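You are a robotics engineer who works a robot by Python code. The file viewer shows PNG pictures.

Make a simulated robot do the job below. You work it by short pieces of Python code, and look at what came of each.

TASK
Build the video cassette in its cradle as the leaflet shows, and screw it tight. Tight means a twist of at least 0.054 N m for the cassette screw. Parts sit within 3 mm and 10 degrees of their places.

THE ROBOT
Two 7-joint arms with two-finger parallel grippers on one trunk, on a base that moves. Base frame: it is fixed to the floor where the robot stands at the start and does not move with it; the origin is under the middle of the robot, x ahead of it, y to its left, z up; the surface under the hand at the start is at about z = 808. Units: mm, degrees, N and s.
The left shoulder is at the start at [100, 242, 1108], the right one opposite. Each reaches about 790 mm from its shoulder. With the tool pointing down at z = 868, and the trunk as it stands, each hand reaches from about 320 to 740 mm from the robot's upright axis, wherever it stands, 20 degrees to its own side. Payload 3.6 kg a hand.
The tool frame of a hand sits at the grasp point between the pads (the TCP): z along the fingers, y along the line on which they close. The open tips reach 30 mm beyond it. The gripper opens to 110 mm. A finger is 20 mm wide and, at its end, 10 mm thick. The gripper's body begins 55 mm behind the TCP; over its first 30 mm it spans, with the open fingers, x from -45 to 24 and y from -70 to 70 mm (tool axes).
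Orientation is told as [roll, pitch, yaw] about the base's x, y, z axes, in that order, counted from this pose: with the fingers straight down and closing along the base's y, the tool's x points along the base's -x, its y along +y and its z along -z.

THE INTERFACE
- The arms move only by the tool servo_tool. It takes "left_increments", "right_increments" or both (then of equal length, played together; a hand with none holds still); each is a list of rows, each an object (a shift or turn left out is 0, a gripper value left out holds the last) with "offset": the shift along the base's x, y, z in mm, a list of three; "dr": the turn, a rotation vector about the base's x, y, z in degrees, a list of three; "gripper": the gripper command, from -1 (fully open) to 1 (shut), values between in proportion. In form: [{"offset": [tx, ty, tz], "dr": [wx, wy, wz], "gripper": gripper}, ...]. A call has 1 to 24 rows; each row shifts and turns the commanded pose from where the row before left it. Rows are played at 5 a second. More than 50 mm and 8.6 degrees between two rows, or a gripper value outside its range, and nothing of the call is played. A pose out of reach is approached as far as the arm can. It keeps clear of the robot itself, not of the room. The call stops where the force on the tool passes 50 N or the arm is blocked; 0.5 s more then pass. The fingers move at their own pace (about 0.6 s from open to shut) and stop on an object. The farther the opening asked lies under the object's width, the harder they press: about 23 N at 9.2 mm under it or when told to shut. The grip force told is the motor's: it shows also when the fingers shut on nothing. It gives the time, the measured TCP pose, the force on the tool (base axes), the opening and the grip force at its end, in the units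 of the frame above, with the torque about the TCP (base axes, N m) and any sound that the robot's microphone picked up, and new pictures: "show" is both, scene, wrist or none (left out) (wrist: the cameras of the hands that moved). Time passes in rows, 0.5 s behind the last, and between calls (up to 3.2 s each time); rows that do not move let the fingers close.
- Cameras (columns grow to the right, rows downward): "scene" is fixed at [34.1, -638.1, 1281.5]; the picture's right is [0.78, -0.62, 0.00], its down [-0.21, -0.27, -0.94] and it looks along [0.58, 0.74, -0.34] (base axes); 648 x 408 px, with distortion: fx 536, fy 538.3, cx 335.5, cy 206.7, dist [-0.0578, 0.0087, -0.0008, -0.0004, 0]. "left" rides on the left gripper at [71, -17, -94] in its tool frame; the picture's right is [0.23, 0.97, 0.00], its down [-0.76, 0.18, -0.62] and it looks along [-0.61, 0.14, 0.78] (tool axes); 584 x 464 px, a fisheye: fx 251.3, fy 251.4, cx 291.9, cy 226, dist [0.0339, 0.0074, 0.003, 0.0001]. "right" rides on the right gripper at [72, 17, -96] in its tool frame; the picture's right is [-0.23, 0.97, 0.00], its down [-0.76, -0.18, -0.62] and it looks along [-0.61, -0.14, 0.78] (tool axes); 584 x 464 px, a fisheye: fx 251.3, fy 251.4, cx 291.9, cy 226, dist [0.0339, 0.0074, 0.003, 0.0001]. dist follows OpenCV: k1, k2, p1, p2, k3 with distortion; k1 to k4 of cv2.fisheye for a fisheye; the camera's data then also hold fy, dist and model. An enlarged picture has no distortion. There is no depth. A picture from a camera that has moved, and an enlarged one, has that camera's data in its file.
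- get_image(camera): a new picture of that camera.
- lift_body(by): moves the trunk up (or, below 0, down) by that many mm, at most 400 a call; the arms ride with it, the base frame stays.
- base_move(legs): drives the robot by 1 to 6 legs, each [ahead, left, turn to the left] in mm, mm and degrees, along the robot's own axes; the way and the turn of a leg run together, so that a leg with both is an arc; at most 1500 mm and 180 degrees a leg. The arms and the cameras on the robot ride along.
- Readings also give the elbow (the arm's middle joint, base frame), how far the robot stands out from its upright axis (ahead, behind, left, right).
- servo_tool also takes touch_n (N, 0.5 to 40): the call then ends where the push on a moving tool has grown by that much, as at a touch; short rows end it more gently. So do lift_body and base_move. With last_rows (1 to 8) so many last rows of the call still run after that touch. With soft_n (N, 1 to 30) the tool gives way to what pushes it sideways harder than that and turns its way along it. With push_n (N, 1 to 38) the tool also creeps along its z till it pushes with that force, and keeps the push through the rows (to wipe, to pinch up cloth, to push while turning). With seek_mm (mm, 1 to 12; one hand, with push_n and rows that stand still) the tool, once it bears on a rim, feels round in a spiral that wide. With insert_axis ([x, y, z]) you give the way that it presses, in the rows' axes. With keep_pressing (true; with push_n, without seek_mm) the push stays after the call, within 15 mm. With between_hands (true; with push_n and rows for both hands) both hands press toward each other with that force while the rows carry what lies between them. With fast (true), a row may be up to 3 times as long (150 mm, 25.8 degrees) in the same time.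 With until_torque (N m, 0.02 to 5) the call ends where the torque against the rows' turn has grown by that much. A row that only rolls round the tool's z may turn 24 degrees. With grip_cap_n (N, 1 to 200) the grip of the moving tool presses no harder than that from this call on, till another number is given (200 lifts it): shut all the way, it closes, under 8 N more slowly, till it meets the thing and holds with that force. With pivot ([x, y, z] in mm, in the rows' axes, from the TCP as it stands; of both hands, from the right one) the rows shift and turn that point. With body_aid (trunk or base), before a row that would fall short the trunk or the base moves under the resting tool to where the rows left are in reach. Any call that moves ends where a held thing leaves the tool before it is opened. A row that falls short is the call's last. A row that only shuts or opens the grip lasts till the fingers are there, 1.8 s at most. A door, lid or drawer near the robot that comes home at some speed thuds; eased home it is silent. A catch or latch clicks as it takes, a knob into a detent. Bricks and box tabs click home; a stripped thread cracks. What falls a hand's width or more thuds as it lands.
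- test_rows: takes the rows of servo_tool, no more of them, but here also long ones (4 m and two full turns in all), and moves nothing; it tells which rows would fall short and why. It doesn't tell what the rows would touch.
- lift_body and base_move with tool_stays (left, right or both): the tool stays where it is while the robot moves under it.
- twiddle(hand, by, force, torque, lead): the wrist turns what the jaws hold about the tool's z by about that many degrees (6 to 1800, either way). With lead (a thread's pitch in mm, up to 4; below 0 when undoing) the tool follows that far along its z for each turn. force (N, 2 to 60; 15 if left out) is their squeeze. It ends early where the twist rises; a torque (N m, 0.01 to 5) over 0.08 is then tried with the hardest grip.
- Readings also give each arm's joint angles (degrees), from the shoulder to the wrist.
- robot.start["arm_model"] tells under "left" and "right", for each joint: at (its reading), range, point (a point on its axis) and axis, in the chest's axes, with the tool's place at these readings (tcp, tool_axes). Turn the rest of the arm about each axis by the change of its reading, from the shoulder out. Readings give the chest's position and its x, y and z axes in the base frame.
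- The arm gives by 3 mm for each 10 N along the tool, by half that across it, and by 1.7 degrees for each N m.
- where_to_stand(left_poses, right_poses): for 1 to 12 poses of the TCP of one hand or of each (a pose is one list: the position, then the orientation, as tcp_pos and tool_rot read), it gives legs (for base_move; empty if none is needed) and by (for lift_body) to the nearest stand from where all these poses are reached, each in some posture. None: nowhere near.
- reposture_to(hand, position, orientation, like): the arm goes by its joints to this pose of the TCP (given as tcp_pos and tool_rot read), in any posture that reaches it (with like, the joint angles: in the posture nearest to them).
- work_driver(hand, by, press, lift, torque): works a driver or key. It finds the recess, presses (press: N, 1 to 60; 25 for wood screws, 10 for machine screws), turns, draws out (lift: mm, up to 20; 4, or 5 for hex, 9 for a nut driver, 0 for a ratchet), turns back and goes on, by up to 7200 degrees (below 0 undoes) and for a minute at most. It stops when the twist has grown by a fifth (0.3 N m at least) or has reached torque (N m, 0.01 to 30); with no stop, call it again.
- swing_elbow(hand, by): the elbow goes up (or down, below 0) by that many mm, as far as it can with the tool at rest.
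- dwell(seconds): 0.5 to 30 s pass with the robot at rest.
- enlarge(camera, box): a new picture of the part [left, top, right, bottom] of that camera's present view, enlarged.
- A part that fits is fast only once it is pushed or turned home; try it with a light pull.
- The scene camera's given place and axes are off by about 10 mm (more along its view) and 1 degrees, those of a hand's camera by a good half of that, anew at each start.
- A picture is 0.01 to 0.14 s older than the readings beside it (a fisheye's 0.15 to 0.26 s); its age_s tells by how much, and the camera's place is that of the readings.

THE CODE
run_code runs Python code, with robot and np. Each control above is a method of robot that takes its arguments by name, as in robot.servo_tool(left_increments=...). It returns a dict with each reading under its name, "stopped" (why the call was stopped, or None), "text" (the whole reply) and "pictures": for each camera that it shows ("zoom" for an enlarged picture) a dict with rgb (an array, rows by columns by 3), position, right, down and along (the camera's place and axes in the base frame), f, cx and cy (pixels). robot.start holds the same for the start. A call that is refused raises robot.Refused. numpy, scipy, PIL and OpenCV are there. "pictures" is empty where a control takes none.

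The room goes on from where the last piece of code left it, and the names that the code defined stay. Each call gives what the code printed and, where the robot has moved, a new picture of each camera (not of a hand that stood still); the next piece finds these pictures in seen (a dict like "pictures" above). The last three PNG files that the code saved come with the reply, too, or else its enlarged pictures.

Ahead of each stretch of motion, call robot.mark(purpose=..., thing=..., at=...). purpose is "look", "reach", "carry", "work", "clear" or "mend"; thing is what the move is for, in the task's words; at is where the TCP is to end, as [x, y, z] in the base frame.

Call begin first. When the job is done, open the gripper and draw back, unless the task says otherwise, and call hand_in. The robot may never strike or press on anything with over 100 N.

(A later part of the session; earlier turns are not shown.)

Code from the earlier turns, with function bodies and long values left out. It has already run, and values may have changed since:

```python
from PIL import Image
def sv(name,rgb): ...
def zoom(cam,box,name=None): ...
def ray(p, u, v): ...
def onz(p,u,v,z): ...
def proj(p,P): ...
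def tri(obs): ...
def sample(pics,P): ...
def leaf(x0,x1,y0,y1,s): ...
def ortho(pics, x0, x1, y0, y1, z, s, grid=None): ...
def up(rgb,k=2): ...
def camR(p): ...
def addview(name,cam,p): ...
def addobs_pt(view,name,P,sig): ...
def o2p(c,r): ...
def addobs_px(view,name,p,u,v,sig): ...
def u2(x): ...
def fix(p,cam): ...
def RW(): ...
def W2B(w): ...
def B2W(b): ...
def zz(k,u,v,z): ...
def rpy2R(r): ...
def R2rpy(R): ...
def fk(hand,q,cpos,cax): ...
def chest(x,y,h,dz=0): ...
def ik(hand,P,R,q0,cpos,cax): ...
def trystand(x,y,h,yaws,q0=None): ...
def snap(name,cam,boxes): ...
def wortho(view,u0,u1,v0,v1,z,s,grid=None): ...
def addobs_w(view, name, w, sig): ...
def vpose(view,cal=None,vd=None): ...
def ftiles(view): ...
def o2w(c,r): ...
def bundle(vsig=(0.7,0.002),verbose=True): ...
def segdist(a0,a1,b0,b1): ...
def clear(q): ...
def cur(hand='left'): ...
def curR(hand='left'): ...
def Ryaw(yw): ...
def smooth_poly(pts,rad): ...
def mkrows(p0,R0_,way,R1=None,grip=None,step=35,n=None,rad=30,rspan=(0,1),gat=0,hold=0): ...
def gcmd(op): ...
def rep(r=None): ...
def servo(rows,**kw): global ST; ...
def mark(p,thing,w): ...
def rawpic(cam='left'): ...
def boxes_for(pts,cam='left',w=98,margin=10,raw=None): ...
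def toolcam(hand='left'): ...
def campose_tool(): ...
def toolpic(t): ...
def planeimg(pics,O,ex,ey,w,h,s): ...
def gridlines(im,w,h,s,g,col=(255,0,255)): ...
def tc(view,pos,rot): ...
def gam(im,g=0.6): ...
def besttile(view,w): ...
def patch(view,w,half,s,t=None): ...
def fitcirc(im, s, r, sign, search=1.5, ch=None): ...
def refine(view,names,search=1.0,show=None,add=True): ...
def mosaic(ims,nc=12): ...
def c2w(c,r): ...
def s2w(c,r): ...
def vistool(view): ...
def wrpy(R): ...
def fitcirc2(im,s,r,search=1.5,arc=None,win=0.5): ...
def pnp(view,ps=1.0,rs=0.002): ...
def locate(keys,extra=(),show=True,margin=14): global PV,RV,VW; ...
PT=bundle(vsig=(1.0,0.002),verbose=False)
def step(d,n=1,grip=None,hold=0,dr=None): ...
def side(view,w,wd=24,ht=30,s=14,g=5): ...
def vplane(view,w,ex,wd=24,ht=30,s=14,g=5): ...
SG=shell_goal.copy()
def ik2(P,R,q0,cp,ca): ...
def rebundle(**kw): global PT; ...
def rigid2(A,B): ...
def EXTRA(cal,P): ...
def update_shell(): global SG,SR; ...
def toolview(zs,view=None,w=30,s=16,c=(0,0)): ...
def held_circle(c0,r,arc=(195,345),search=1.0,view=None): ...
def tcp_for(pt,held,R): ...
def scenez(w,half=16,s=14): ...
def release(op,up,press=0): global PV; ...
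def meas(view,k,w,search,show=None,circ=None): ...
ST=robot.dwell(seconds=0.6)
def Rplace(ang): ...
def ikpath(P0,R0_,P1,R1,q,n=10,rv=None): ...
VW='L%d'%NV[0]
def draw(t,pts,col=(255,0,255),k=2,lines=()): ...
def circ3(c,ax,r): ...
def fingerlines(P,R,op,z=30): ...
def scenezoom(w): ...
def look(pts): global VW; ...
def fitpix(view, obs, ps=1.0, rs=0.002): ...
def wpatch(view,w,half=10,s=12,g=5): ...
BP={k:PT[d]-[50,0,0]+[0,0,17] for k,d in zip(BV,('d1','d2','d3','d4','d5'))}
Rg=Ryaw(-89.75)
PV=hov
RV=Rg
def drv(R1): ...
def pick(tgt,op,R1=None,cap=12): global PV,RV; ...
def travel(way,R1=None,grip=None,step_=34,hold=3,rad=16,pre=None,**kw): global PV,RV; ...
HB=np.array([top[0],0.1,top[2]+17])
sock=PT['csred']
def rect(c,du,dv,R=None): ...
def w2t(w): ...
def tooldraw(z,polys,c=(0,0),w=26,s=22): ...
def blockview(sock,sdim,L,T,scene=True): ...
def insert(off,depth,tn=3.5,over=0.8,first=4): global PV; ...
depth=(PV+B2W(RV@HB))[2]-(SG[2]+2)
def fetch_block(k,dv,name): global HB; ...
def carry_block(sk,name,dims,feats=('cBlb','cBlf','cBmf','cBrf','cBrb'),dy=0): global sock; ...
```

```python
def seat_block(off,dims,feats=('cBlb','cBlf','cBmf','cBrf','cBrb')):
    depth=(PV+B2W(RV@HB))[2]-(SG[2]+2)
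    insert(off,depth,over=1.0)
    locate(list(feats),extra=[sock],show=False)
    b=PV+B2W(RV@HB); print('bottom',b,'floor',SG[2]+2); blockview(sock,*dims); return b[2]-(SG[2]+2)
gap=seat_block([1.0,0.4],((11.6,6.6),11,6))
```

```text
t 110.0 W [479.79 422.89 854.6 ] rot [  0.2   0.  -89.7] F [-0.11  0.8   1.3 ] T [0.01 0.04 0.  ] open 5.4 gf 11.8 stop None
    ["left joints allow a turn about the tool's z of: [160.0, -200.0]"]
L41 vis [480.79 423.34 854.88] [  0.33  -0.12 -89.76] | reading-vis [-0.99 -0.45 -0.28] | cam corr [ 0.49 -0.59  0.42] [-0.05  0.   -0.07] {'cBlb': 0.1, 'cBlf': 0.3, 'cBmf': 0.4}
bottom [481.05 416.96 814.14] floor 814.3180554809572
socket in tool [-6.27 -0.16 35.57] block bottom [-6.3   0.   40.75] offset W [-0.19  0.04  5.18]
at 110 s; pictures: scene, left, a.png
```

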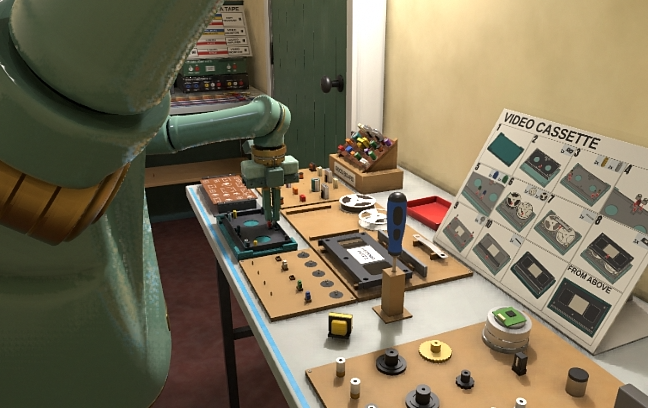

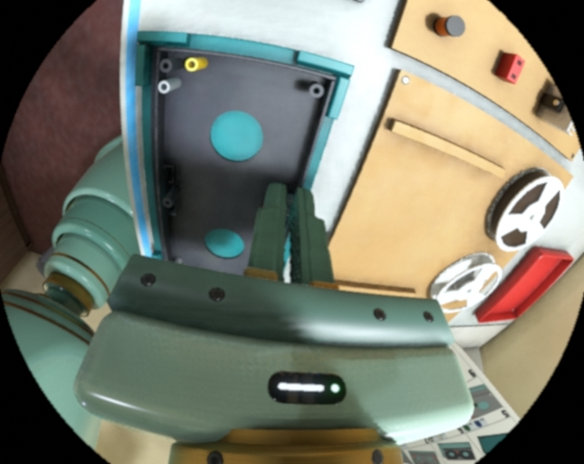

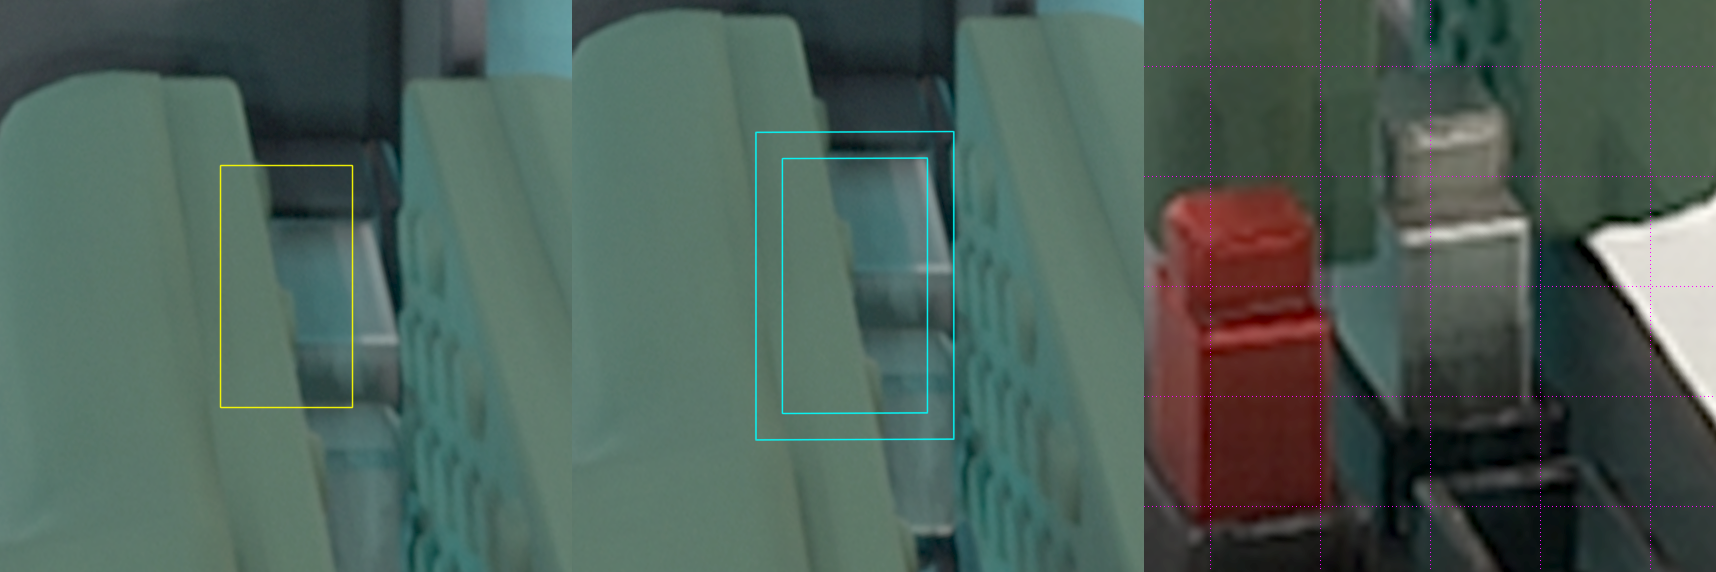

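```python
def fetch_block(k,dv,name,op=1.2):
    global HB
    hov=np.array([BP[k][0]+0.6,BP[k][1]+dv,859.0])
    mark('reach',name,hov-[0,0,10])
    travel([PV+[0,-8,8],hov+[0,10,20],hov],Rg,grip=gcmd(14))
    ds={'wb':['d1','d2','d3'],'green':['d1','d2','d3','d4','d5'],'blue':['d2','d3','d4','d5']}[k]
    locate(ds,extra=[BP[k]],show=False); i0=wpatch(VW,BP[k]-[0,0,4],14,18)
    pick(BP[k]+[-0.3,dv,24],op)
    locate(ds,extra=[BP[k]-[0,0,8]],show=False)
    top=RV.T@W2B(BP[k]-PV); print('top in tool',top); HB=np.array([top[0],0,top[2]+17])
    sv('b.png',np.hstack([i0,toolview([top[2]+4],w=28,s=18)])); return top
mark('clear','white block',PV+[0,0,16])
release(10.5,16,press=0.4)
top=fetch_block('wb',-6.2,'second white block')
if 4.5<ST['left_opening']<6.5 and abs(top[1])<1.3:
    carry_block('cswr','second white block',((11.6,6.6),11,6),dy=top[1])
```

```text
t 111.4 W [479.35 421.84 869.1 ] rot [  0.1   0.  -89.7] F [-0.19 -0.46  0.2 ] T [-0.    0.01 -0.02] open 10.9 gf 0.0 stop None
    ["left joints allow a turn about the tool's z of: [160.0, -190.0]"]
t 114.3 W [447.57 225.88 857.4 ] rot [  0.1   0.  -89.7] F [-0.49  0.28  0.3 ] T [ 0.03 -0.    0.03] open 13.9 gf 0.1 stop None
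    ["left joints allow a turn about the tool's z of: [200.0, -150.0]"]
   aim [448.1  226.23 859.  ]
L42 vis [448.15 226.18 857.59] [  0.22   0.28 -89.63] | reading-vis [-0.59 -0.3  -0.19] | cam corr [ 0.1  -0.21 -1.02] [ 0.04  0.   -0.04] {'d1': 0.3, 'd2': 0.2, 'd3': 0.4}
pick move [-0.95  0.05 -8.31]
t 116.5 W [445.81 226.65 849.7 ] rot [  0.    0.  -89.7] F [ 1.11  0.09 -0.3 ] T [0.04 0.   0.01] open 5.7 gf 11.7 stop None
    ["left joints allow a turn about the tool's z of: [200.0, -150.0]"]
L43 vis [447.19 226.51 849.15] [  0.18   0.17 -89.66] | reading-vis [-1.38  0.15  0.55] | cam corr [-0.29 -0.28  0.2 ] [-0.01  0.01 -0.04] {'d1': 0.2, 'd2': 0.4, 'd3': 0.2}
top in tool [ 5.85  0.27 23.89]
t 120.0 W [480.82 390.26 863.7 ] rot [ -0.1  -0.1 -89.8] F [-0.39 -0.1   0.3 ] T [-0.02  0.    0.02] open 5.7 gf 12.0 stop None
    ["left joints allow a turn about the tool's z of: [170.0, -190.0]"]
   aim [480.97 392.15 863.2 ]
L44 vis [481.58 391.39 863.87] [ -0.08  -0.03 -89.77] | reading-vis [-0.76 -1.14 -0.17] | cam corr [ 1.01 -0.23  0.64] [-0.06 -0.01 -0.07] {'cBlb': 0.1, 'cBmf': 0.3, 'cBrf': 0.4}
socket in tool [ 6.64 -0.54 44.55] block bottom [ 5.85  0.   40.89] offset W [-0.55  0.78 -3.66]
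at 120 s; pictures: scene, left, b.png, a.png
```

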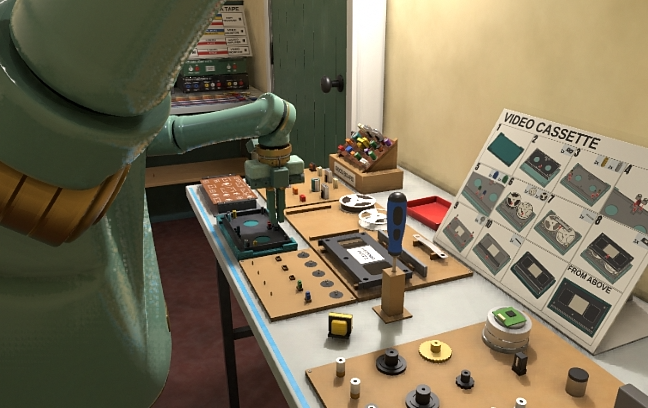

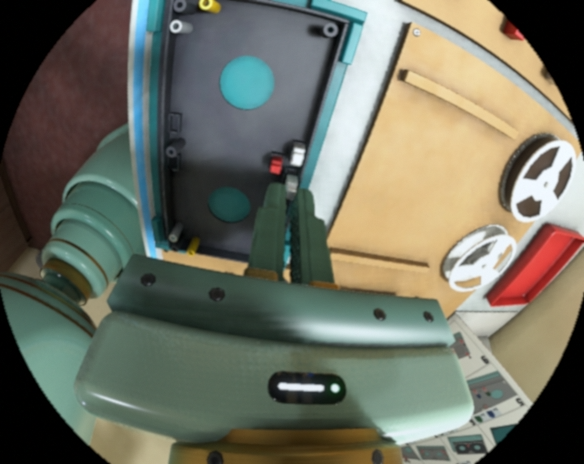

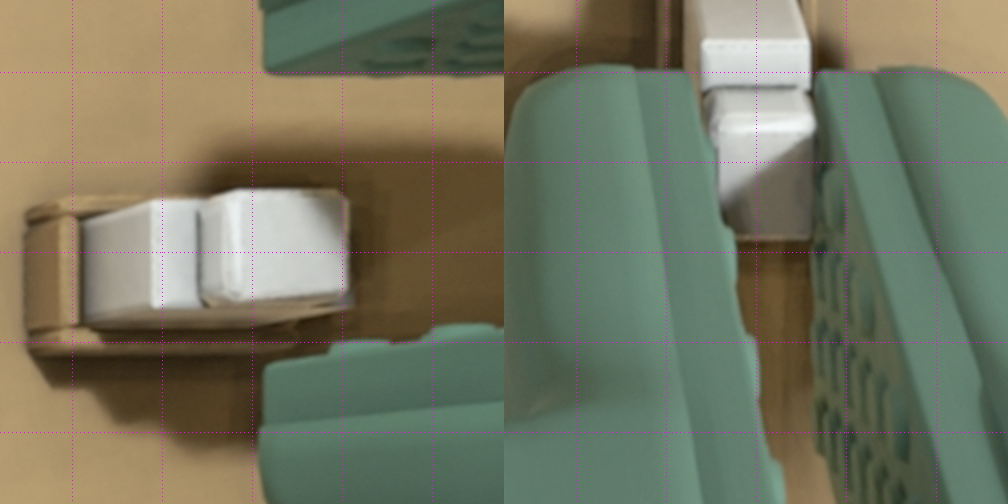

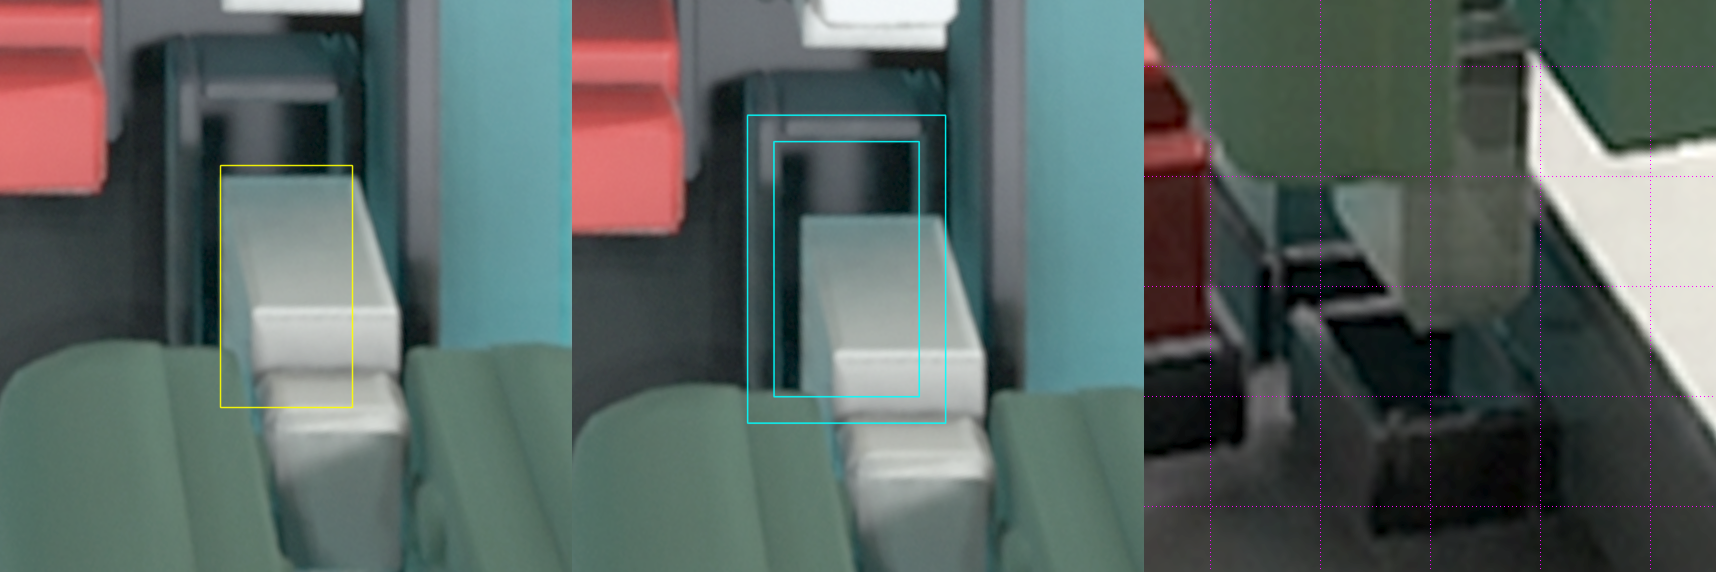

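```python
gap=seat_block([-0.5,0.6],((11.6,6.6),11,6)); Image.open('a.png').save('c.png')
if gap<0.8:
    mark('clear','second white block',PV+[0,0,16])
    release(10.5,16,press=0.4)
    top=fetch_block('green',2.0,'green block',op=0.7)
    if 4<ST['left_opening']<6.5 and abs(top[1])<1.3:
        carry_block('csgreen','green block',((10.1,5.9),9.5,5.3),dy=top[1])
```

```text
t 122.0 W [481.16 390.14 855.8 ] rot [  0.   -0.1 -89.8] F [0.72 0.81 3.1 ] T [ 0.02 -0.    0.  ] open 5.7 gf 12.0 stop stopped in row 7 (left hand): the force on the tool changed by as much as was asked; the commanded pose now lies on the row's line, as far along as the tool got
    ["left joints allow a turn about the tool's z of: [170.0, -190.0]", "stopped in row 7 (left hand): the force on the tool changed by as much as was asked; the commanded pose now lies on the row's line, as far along as the tool got"]
L45 vis [481.08 391.8  855.42] [  0.08   0.04 -89.77] | reading-vis [ 0.08 -1.66  0.38] | cam corr [0.62 0.98 0.44] [-0.04 -0.   -0.11] {'cBlb': 0.1, 'cBmf': 0.5, 'cBrf': 0.6}
bottom [481.11 397.67 814.54] floor 814.3180554809572
socket in tool [ 6.18 -0.16 36.11] block bottom [ 5.85  0.   40.89] offset W [-0.17  0.33  4.78]
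t 123.1 W [479.5  390.94 871.1 ] rot [ -0.1   0.  -89.8] F [-0.21 -0.37  0.2 ] T [ 0.01  0.01 -0.03] open 10.8 gf 0.1 stop None
    ["left joints allow a turn about the tool's z of: [170.0, -190.0]"]
t 126.2 W [447.48 152.7  858.8 ] rot [ -0.1   0.  -89.8] F [ 0.37 -0.63  0.2 ] T [ 0.02 -0.   -0.03] open 13.9 gf 0.1 stop None
    ["left joints allow a turn about the tool's z of: [210.0, -140.0]"]
   aim [448.49 154.65 859.  ]
L46 vis [448.2  153.04 858.11] [ -0.09   0.11 -89.75] | reading-vis [-0.71 -0.35  0.69] | cam corr [-0.27  0.25 -0.02] [ 0.05 -0.   -0.08] {'d1': 0.0, 'd2': 0.3, 'd3': 0.2, 'd4': 0.2, 'd5': 0.4}
pick move [-0.6   1.61 -8.76]
t 128.2 W [447.66 155.13 849.4 ] rot [ -0.1   0.1 -89.7] F [1.91 0.61 0.5 ] T [-0.04 -0.    0.  ] open 4.5 gf 11.8 stop None
    ["left joints allow a turn about the tool's z of: [210.0, -140.0]"]
L47 vis [447.5  155.32 849.34] [ -0.07   0.14 -89.75] | reading-vis [ 0.17 -0.19  0.06] | cam corr [ 0.93  0.6  -0.14] [ 0.08 -0.05 -0.06] {'d1': 0.2, 'd2': 0.5, 'd3': 0.2, 'd4': 0.4, 'd5': 0.2}
top in tool [-2.73  0.41 23.99]
t 132.5 W [398.9  422.79 864.7 ] rot [ -0.1  -0.1 -89.8] F [-0.17 -0.15  1.  ] T [ 0.04  0.02 -0.01] open 4.6 gf 12.2 stop None
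    ["left joints allow a turn about the tool's z of: [150.0, -190.0]"]
   aim [399.58 423.86 863.31]
L48 vis [400.38 423.75 862.82] [ -0.03  -0.11 -89.74] | reading-vis [-1.48 -0.96  1.88] | cam corr [0.53 0.16 1.28] [-0.01 -0.04  0.01] {'cBlb': 0.2, 'cBlf': 0.1}
socket in tool [-2.53 -0.79 43.5 ] block bottom [-2.73  0.   40.99] offset W [-0.79  0.19 -2.51]
at 133 s; pictures: scene, left, c.png, b.png, a.png
```

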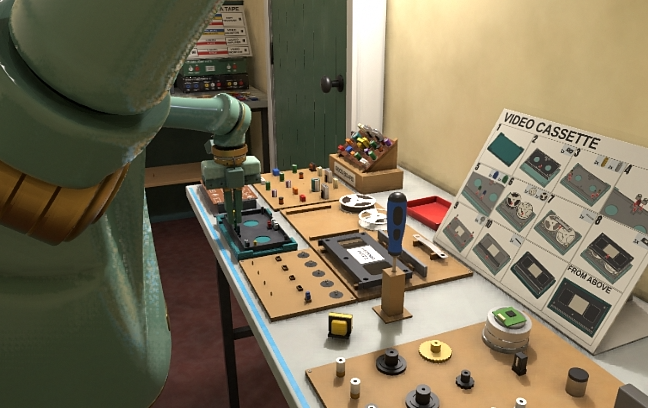

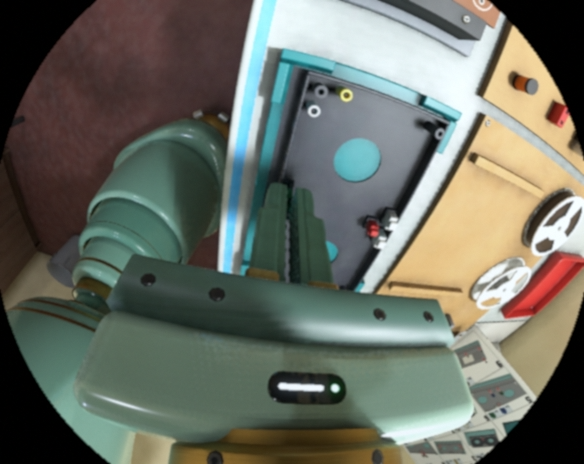

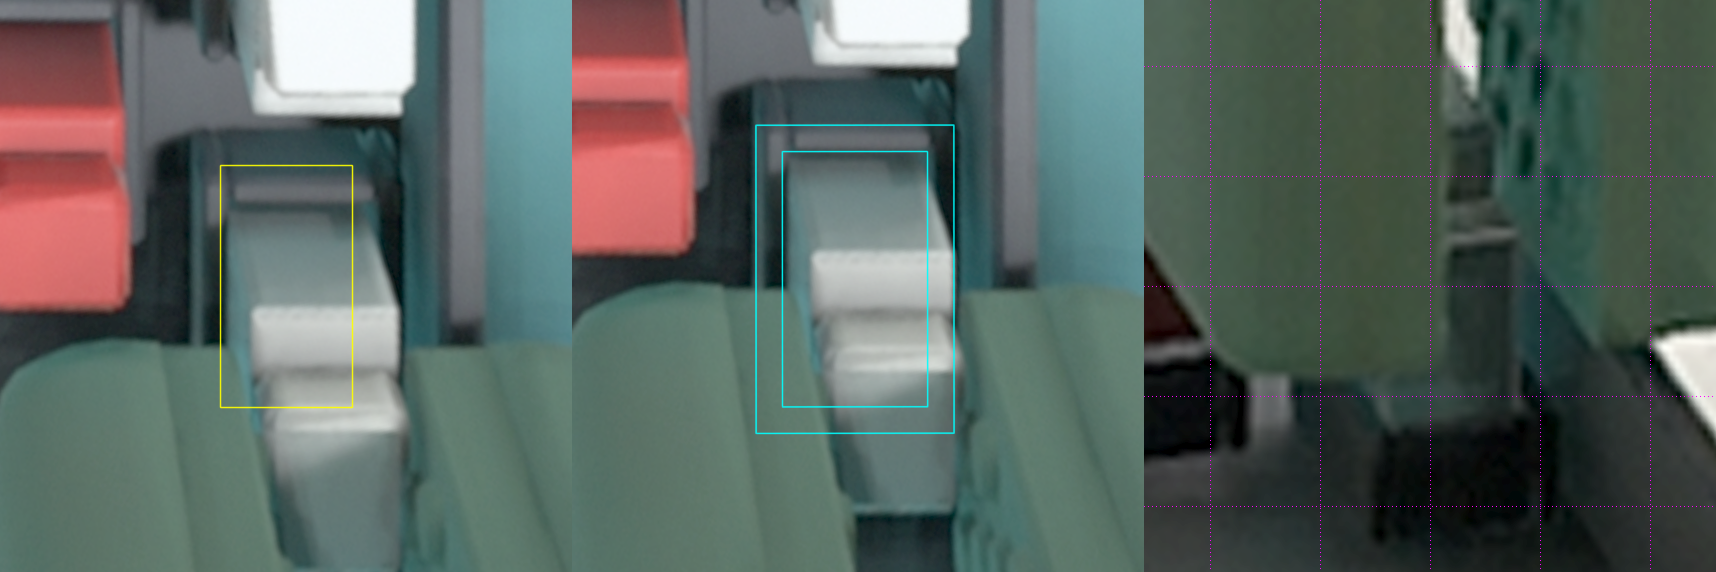

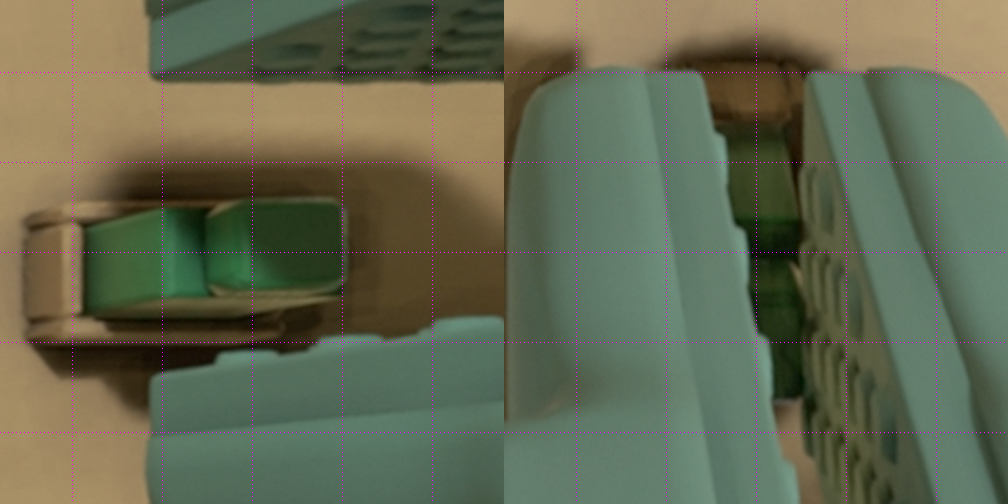

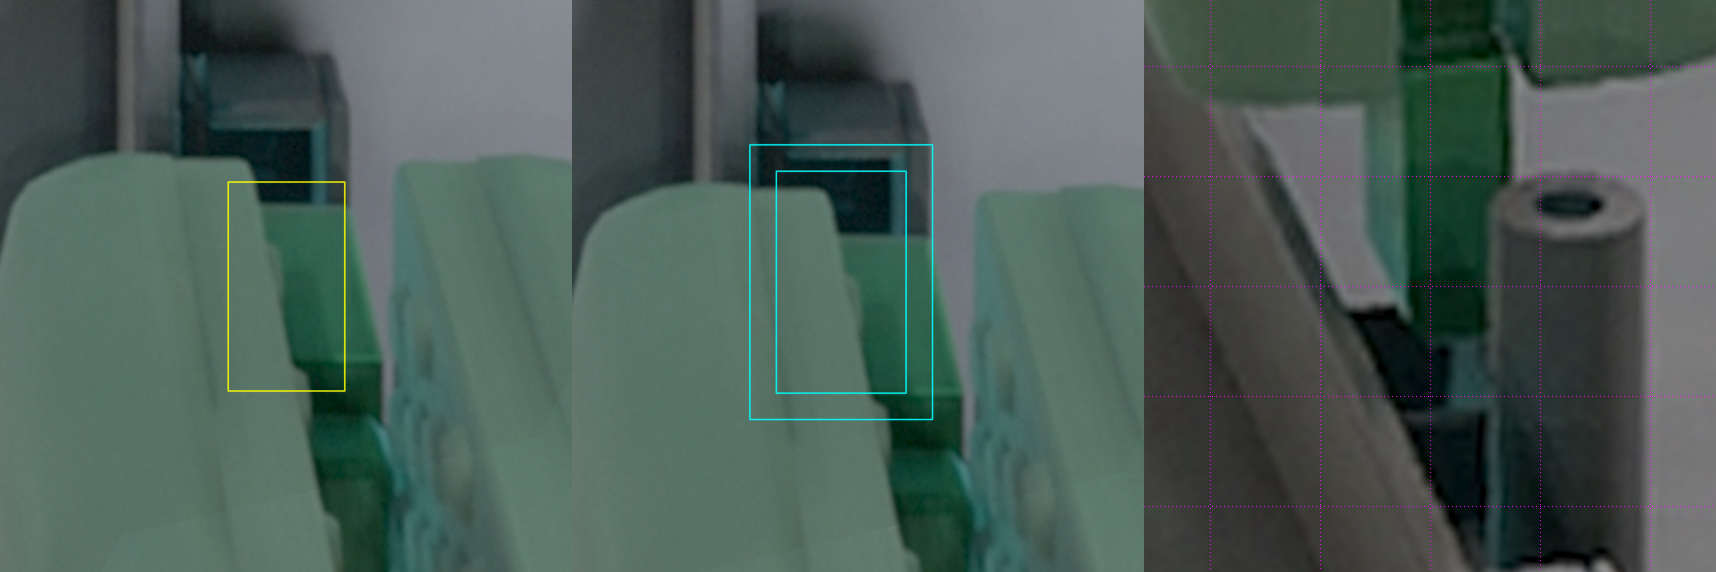

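```python
gap=seat_block([-0.8,0.9],((10.6,5.9),10,5.3),feats=('cBlb','cBlf')); Image.open('a.png').save('c.png')
if gap<0.8:
    mark('clear','green block',PV+[0,0,16])
    release(10.0,16,press=0.4)
    top=fetch_block('blue',-3.5,'blue block',op=0.9)
    if 4<ST['left_opening']<6.5 and abs(top[1])<1.3:
        carry_block('csblue','blue block',((9.5,6.1),8.9,5.5),dy=top[1])
```

```text
t 134.1 W [397.12 424.8  856.2 ] rot [ -0.1  -0.1 -89.8] F [ 0.25 -0.55 -0.1 ] T [ 0.01 -0.01 -0.03] open 4.6 gf 11.9 stop None
    ["left joints allow a turn about the tool's z of: [150.0, -200.0]"]
L49 vis [399.18 424.9  856.68] [ -0.09  -0.07 -89.76] | reading-vis [-2.06 -0.1  -0.48] | cam corr [0.01 0.34 0.22] [ 0.01 -0.01 -0.  ] {'cBlb': 0.1, 'cBlf': 0.1}
bottom [399.12 422.12 815.69] floor 814.3180554809572
socket in tool [-3.72  0.45 37.36] block bottom [-2.73  0.   40.99] offset W [ 0.46 -0.99  3.63]
at 134 s; pictures: scene, left, a.png, c.png
```

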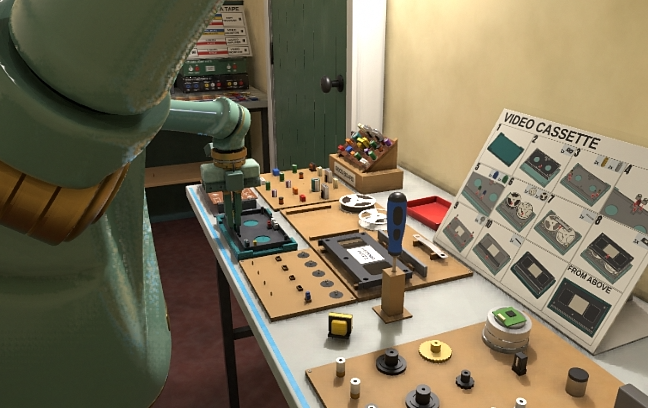

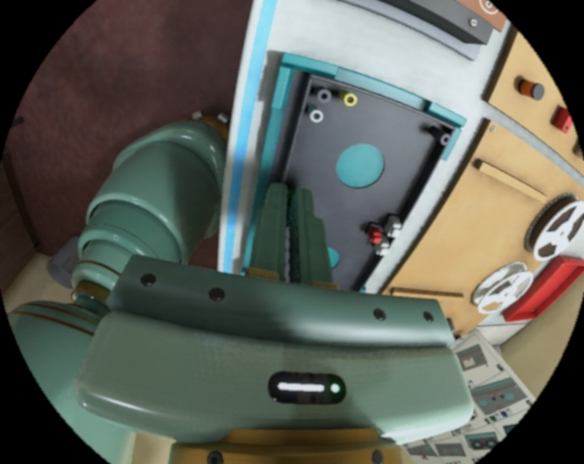

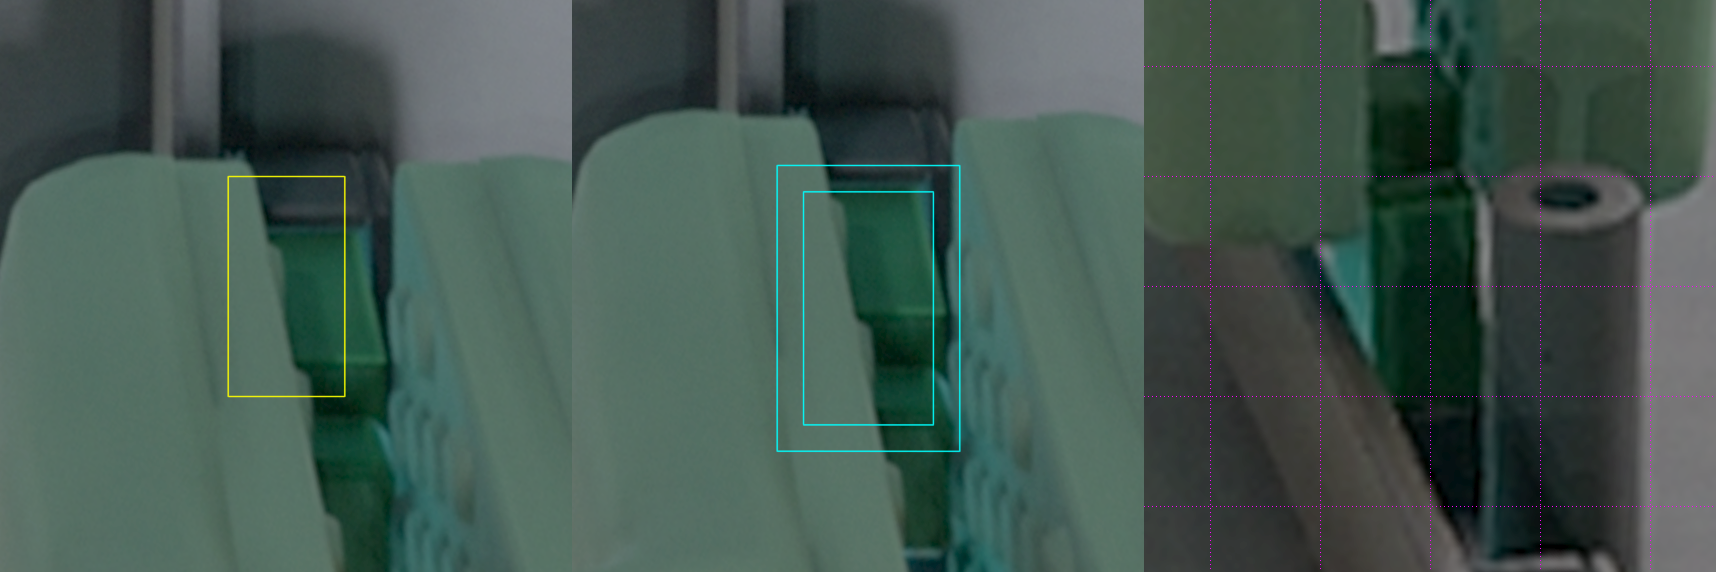

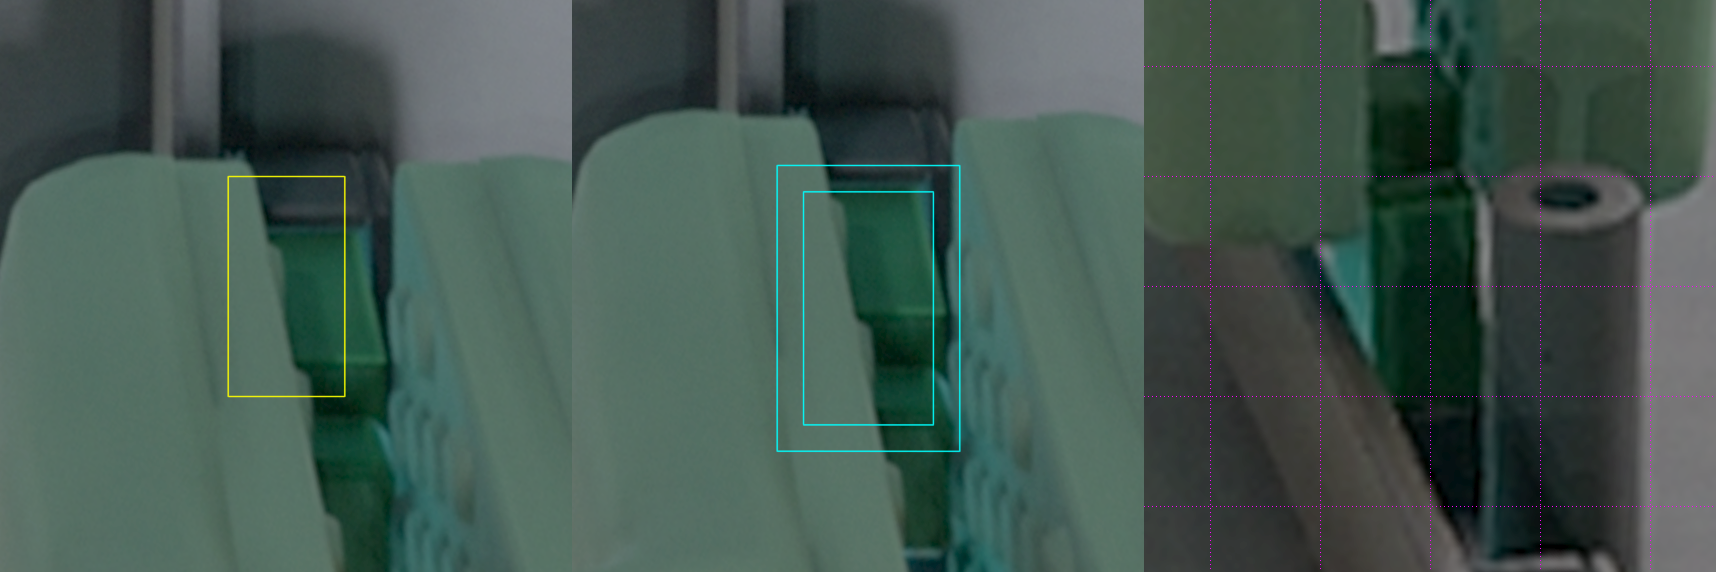

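```python
servo(step([0,0,-1.8],1,hold=1)); PV=PV+[0,0,-1.8]
mark('clear','green block',PV+[0,0,16])
release(10.0,16)
top=fetch_block('blue',-3.5,'blue block',op=0.9)
if 4<ST['left_opening']<6.5 and abs(top[1])<1.3:
    carry_block('csblue','blue block',((9.5,6.1),8.9,5.5),dy=top[1])
```

```text
t 134.6 W [398.06 425.15 856.3 ] rot [ -0.1  -0.1 -89.8] F [-0.82 -0.01  4.5 ] T [-0.02  0.   -0.01] open 4.6 gf 11.6 stop None
    ["left joints allow a turn about the tool's z of: [150.0, -200.0]"]
t 136.3 W [397.42 424.46 870.5 ] rot [ -0.1  -0.1 -89.8] F [ 0.5 -0.7  0.1] T [0. 0. 0.] open 9.2 gf 0.1 stop None
    ["left joints allow a turn about the tool's z of: [150.0, -190.0]"]
t 140.0 W [446.56 109.09 856.5 ] rot [  0.1  -0.2 -89.7] F [0.8  0.11 0.6 ] T [-0.02 -0.01  0.01] open 14.0 gf 0.1 stop None
    ["left joints allow a turn about the tool's z of: [220.0, -140.0]"]
   aim [448.63 109.18 859.  ]
L50 vis [447.91 109.71 856.52] [  0.08  -0.02 -89.73] | reading-vis [-1.35 -0.62 -0.02] | cam corr [ 0.58  1.08 -0.01] [ 0.06 -0.04 -0.05] {'d2': 0.1, 'd3': 0.1, 'd4': 0.4, 'd5': 0.5}
pick move [-0.19 -0.53 -7.2 ]
t 142.0 W [446.58 107.86 850.8 ] rot [  0.2  -0.3 -89.9] F [ 1.04 -1.17  0.7 ] T [-0.01 -0.11 -0.03] open 4.8 gf 12.2 stop None
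    ["left joints allow a turn about the tool's z of: [220.0, -140.0]"]
L51 vis [447.4  108.67 850.29] [  0.25  -0.1  -89.81] | reading-vis [-0.82 -0.81  0.51] | cam corr [ 0.2   0.18 -0.01] [ 0.05 -0.02 -0.08] {'d2': 0.2, 'd3': 0.2, 'd4': 0.2, 'd5': 0.5}
top in tool [ 4.06  0.53 24.96]
t 146.3 W [398.11 388.43 864.5 ] rot [  0.1  -0.3 -89.9] F [ 0.03 -0.1   0.1 ] T [-0.01  0.04 -0.02] open 5.0 gf 12.1 stop None
    ["left joints allow a turn about the tool's z of: [160.0, -190.0]"]
   aim [399.73 389.07 864.27]
L52 vis [400.68 389.03 863.81] [  0.02  -0.07 -89.76] | reading-vis [-2.57 -0.61  0.69] | cam corr [-0.17  1.01 -0.67] [ 0.04  0.04 -0.14] {'cBlb': 0.3, 'cBlf': 0.5, 'cBmf': 0.2, 'cBrb': 0.2}
socket in tool [ 4.15 -0.96 44.49] block bottom [ 4.06  0.   41.96] offset W [-0.96  0.09 -2.53]
at 146 s; pictures: scene, left, b.png, a.png
```

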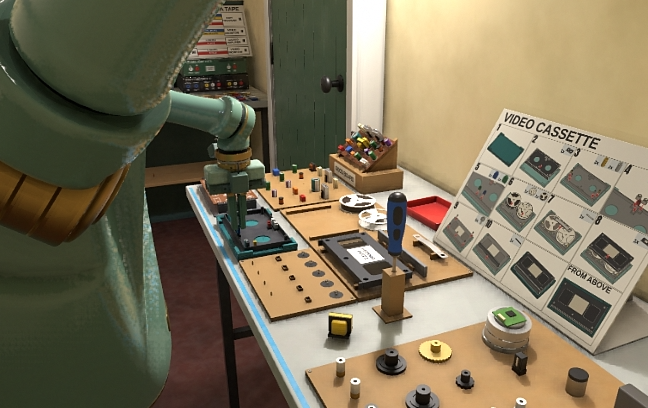

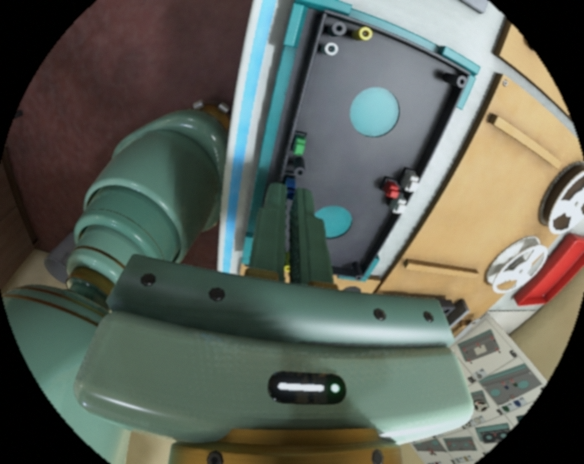

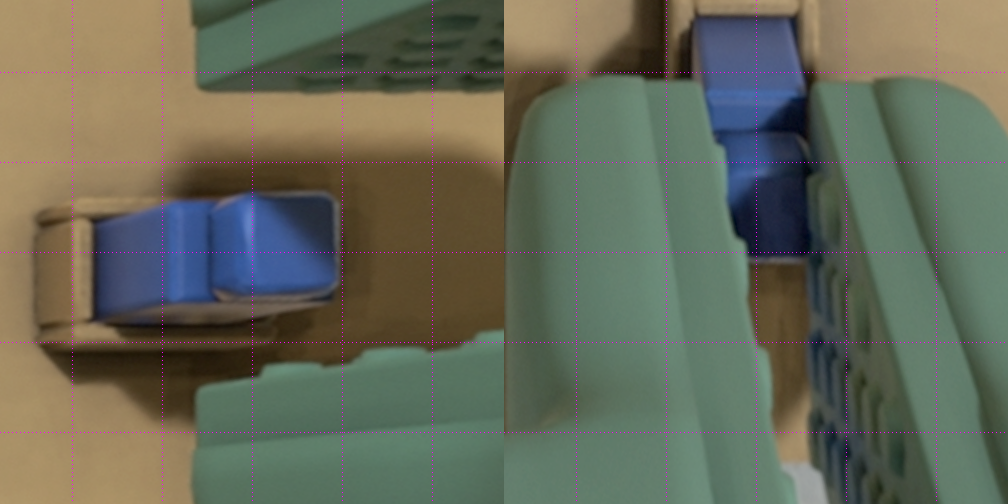

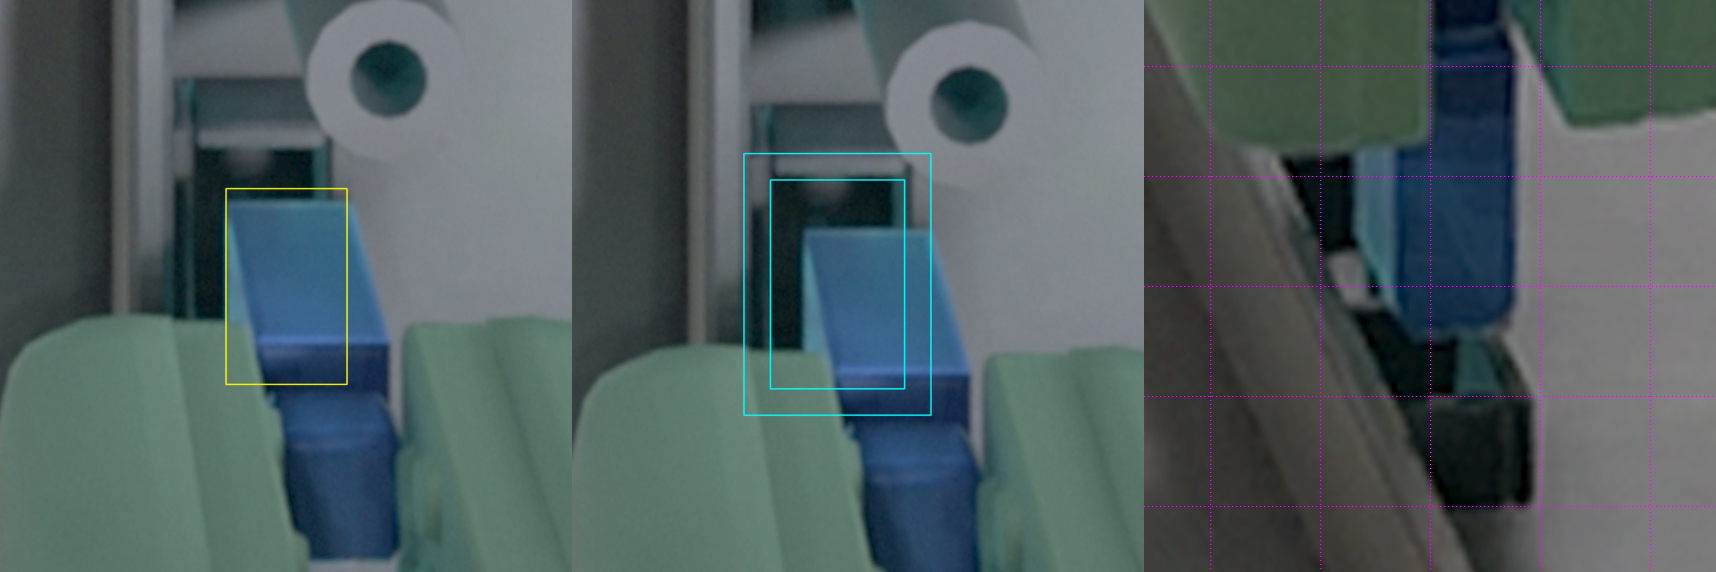

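```python
depth=(PV+B2W(RV@HB))[2]-(SG[2]+2)
insert([-0.9,0.1],depth,over=1.6)
locate(['cBlb','cBlf','cBmf','cBrb'],extra=[sock],show=False)
b=PV+B2W(RV@HB); print('bottom',b,'floor',SG[2]+2); blockview(sock,(9.5,6.1),8.9,5.5)
print(PT['n1'],PT['n2'],PT['sp1'])
snap('S4','scene',[[325,180,421,240],[385,225,481,285]])
sv('b.png',np.vstack([side('S4',[PT[k][0],PT[k][1],816],wd=100,ht=50,s=10,g=5) for k in ('n1','n2')]))
sv('c.png',np.hstack([gam(wortho(v,650,760,305,515,824,3.5,10),0.9) for v in ('L1','L2')]))
```

```text
t 148.3 W [398.32 390.76 856.6 ] rot [  0.   -0.1 -89.7] F [-0.35 -1.02  0.4 ] T [-0.03 -0.01 -0.01] open 5.0 gf 11.6 stop stopped in row 7 (left hand): the force on the tool changed by as much as was asked; the commanded pose now lies on the row's line, as far along as the tool got
    ["left joints allow a turn about the tool's z of: [150.0, -190.0]", "stopped in row 7 (left hand): the force on the tool changed by as much as was asked; the commanded pose now lies on the row's line, as far along as the tool got"]
L53 vis [399.81 389.49 856.6 ] [ -0.02  -0.05 -89.76] | reading-vis [-1.49  1.27 -0.  ] | cam corr [1.18 0.25 0.55] [ 0.02  0.02 -0.09] {'cBlb': 0.3, 'cBlf': 0.4, 'cBmf': 0.5, 'cBrb': 0.5}
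bottom [399.78 393.52 814.64] floor 814.3180554809572
socket in tool [ 3.67 -0.07 37.28] block bottom [ 4.06  0.   41.96] offset W [-0.06 -0.39  4.68]
[701.26 463.8  826.88] [701.46 358.77 826.73] [729.57 238.58 821.19]
at 148 s; pictures: scene, left, a.png, b.png, c.png
```

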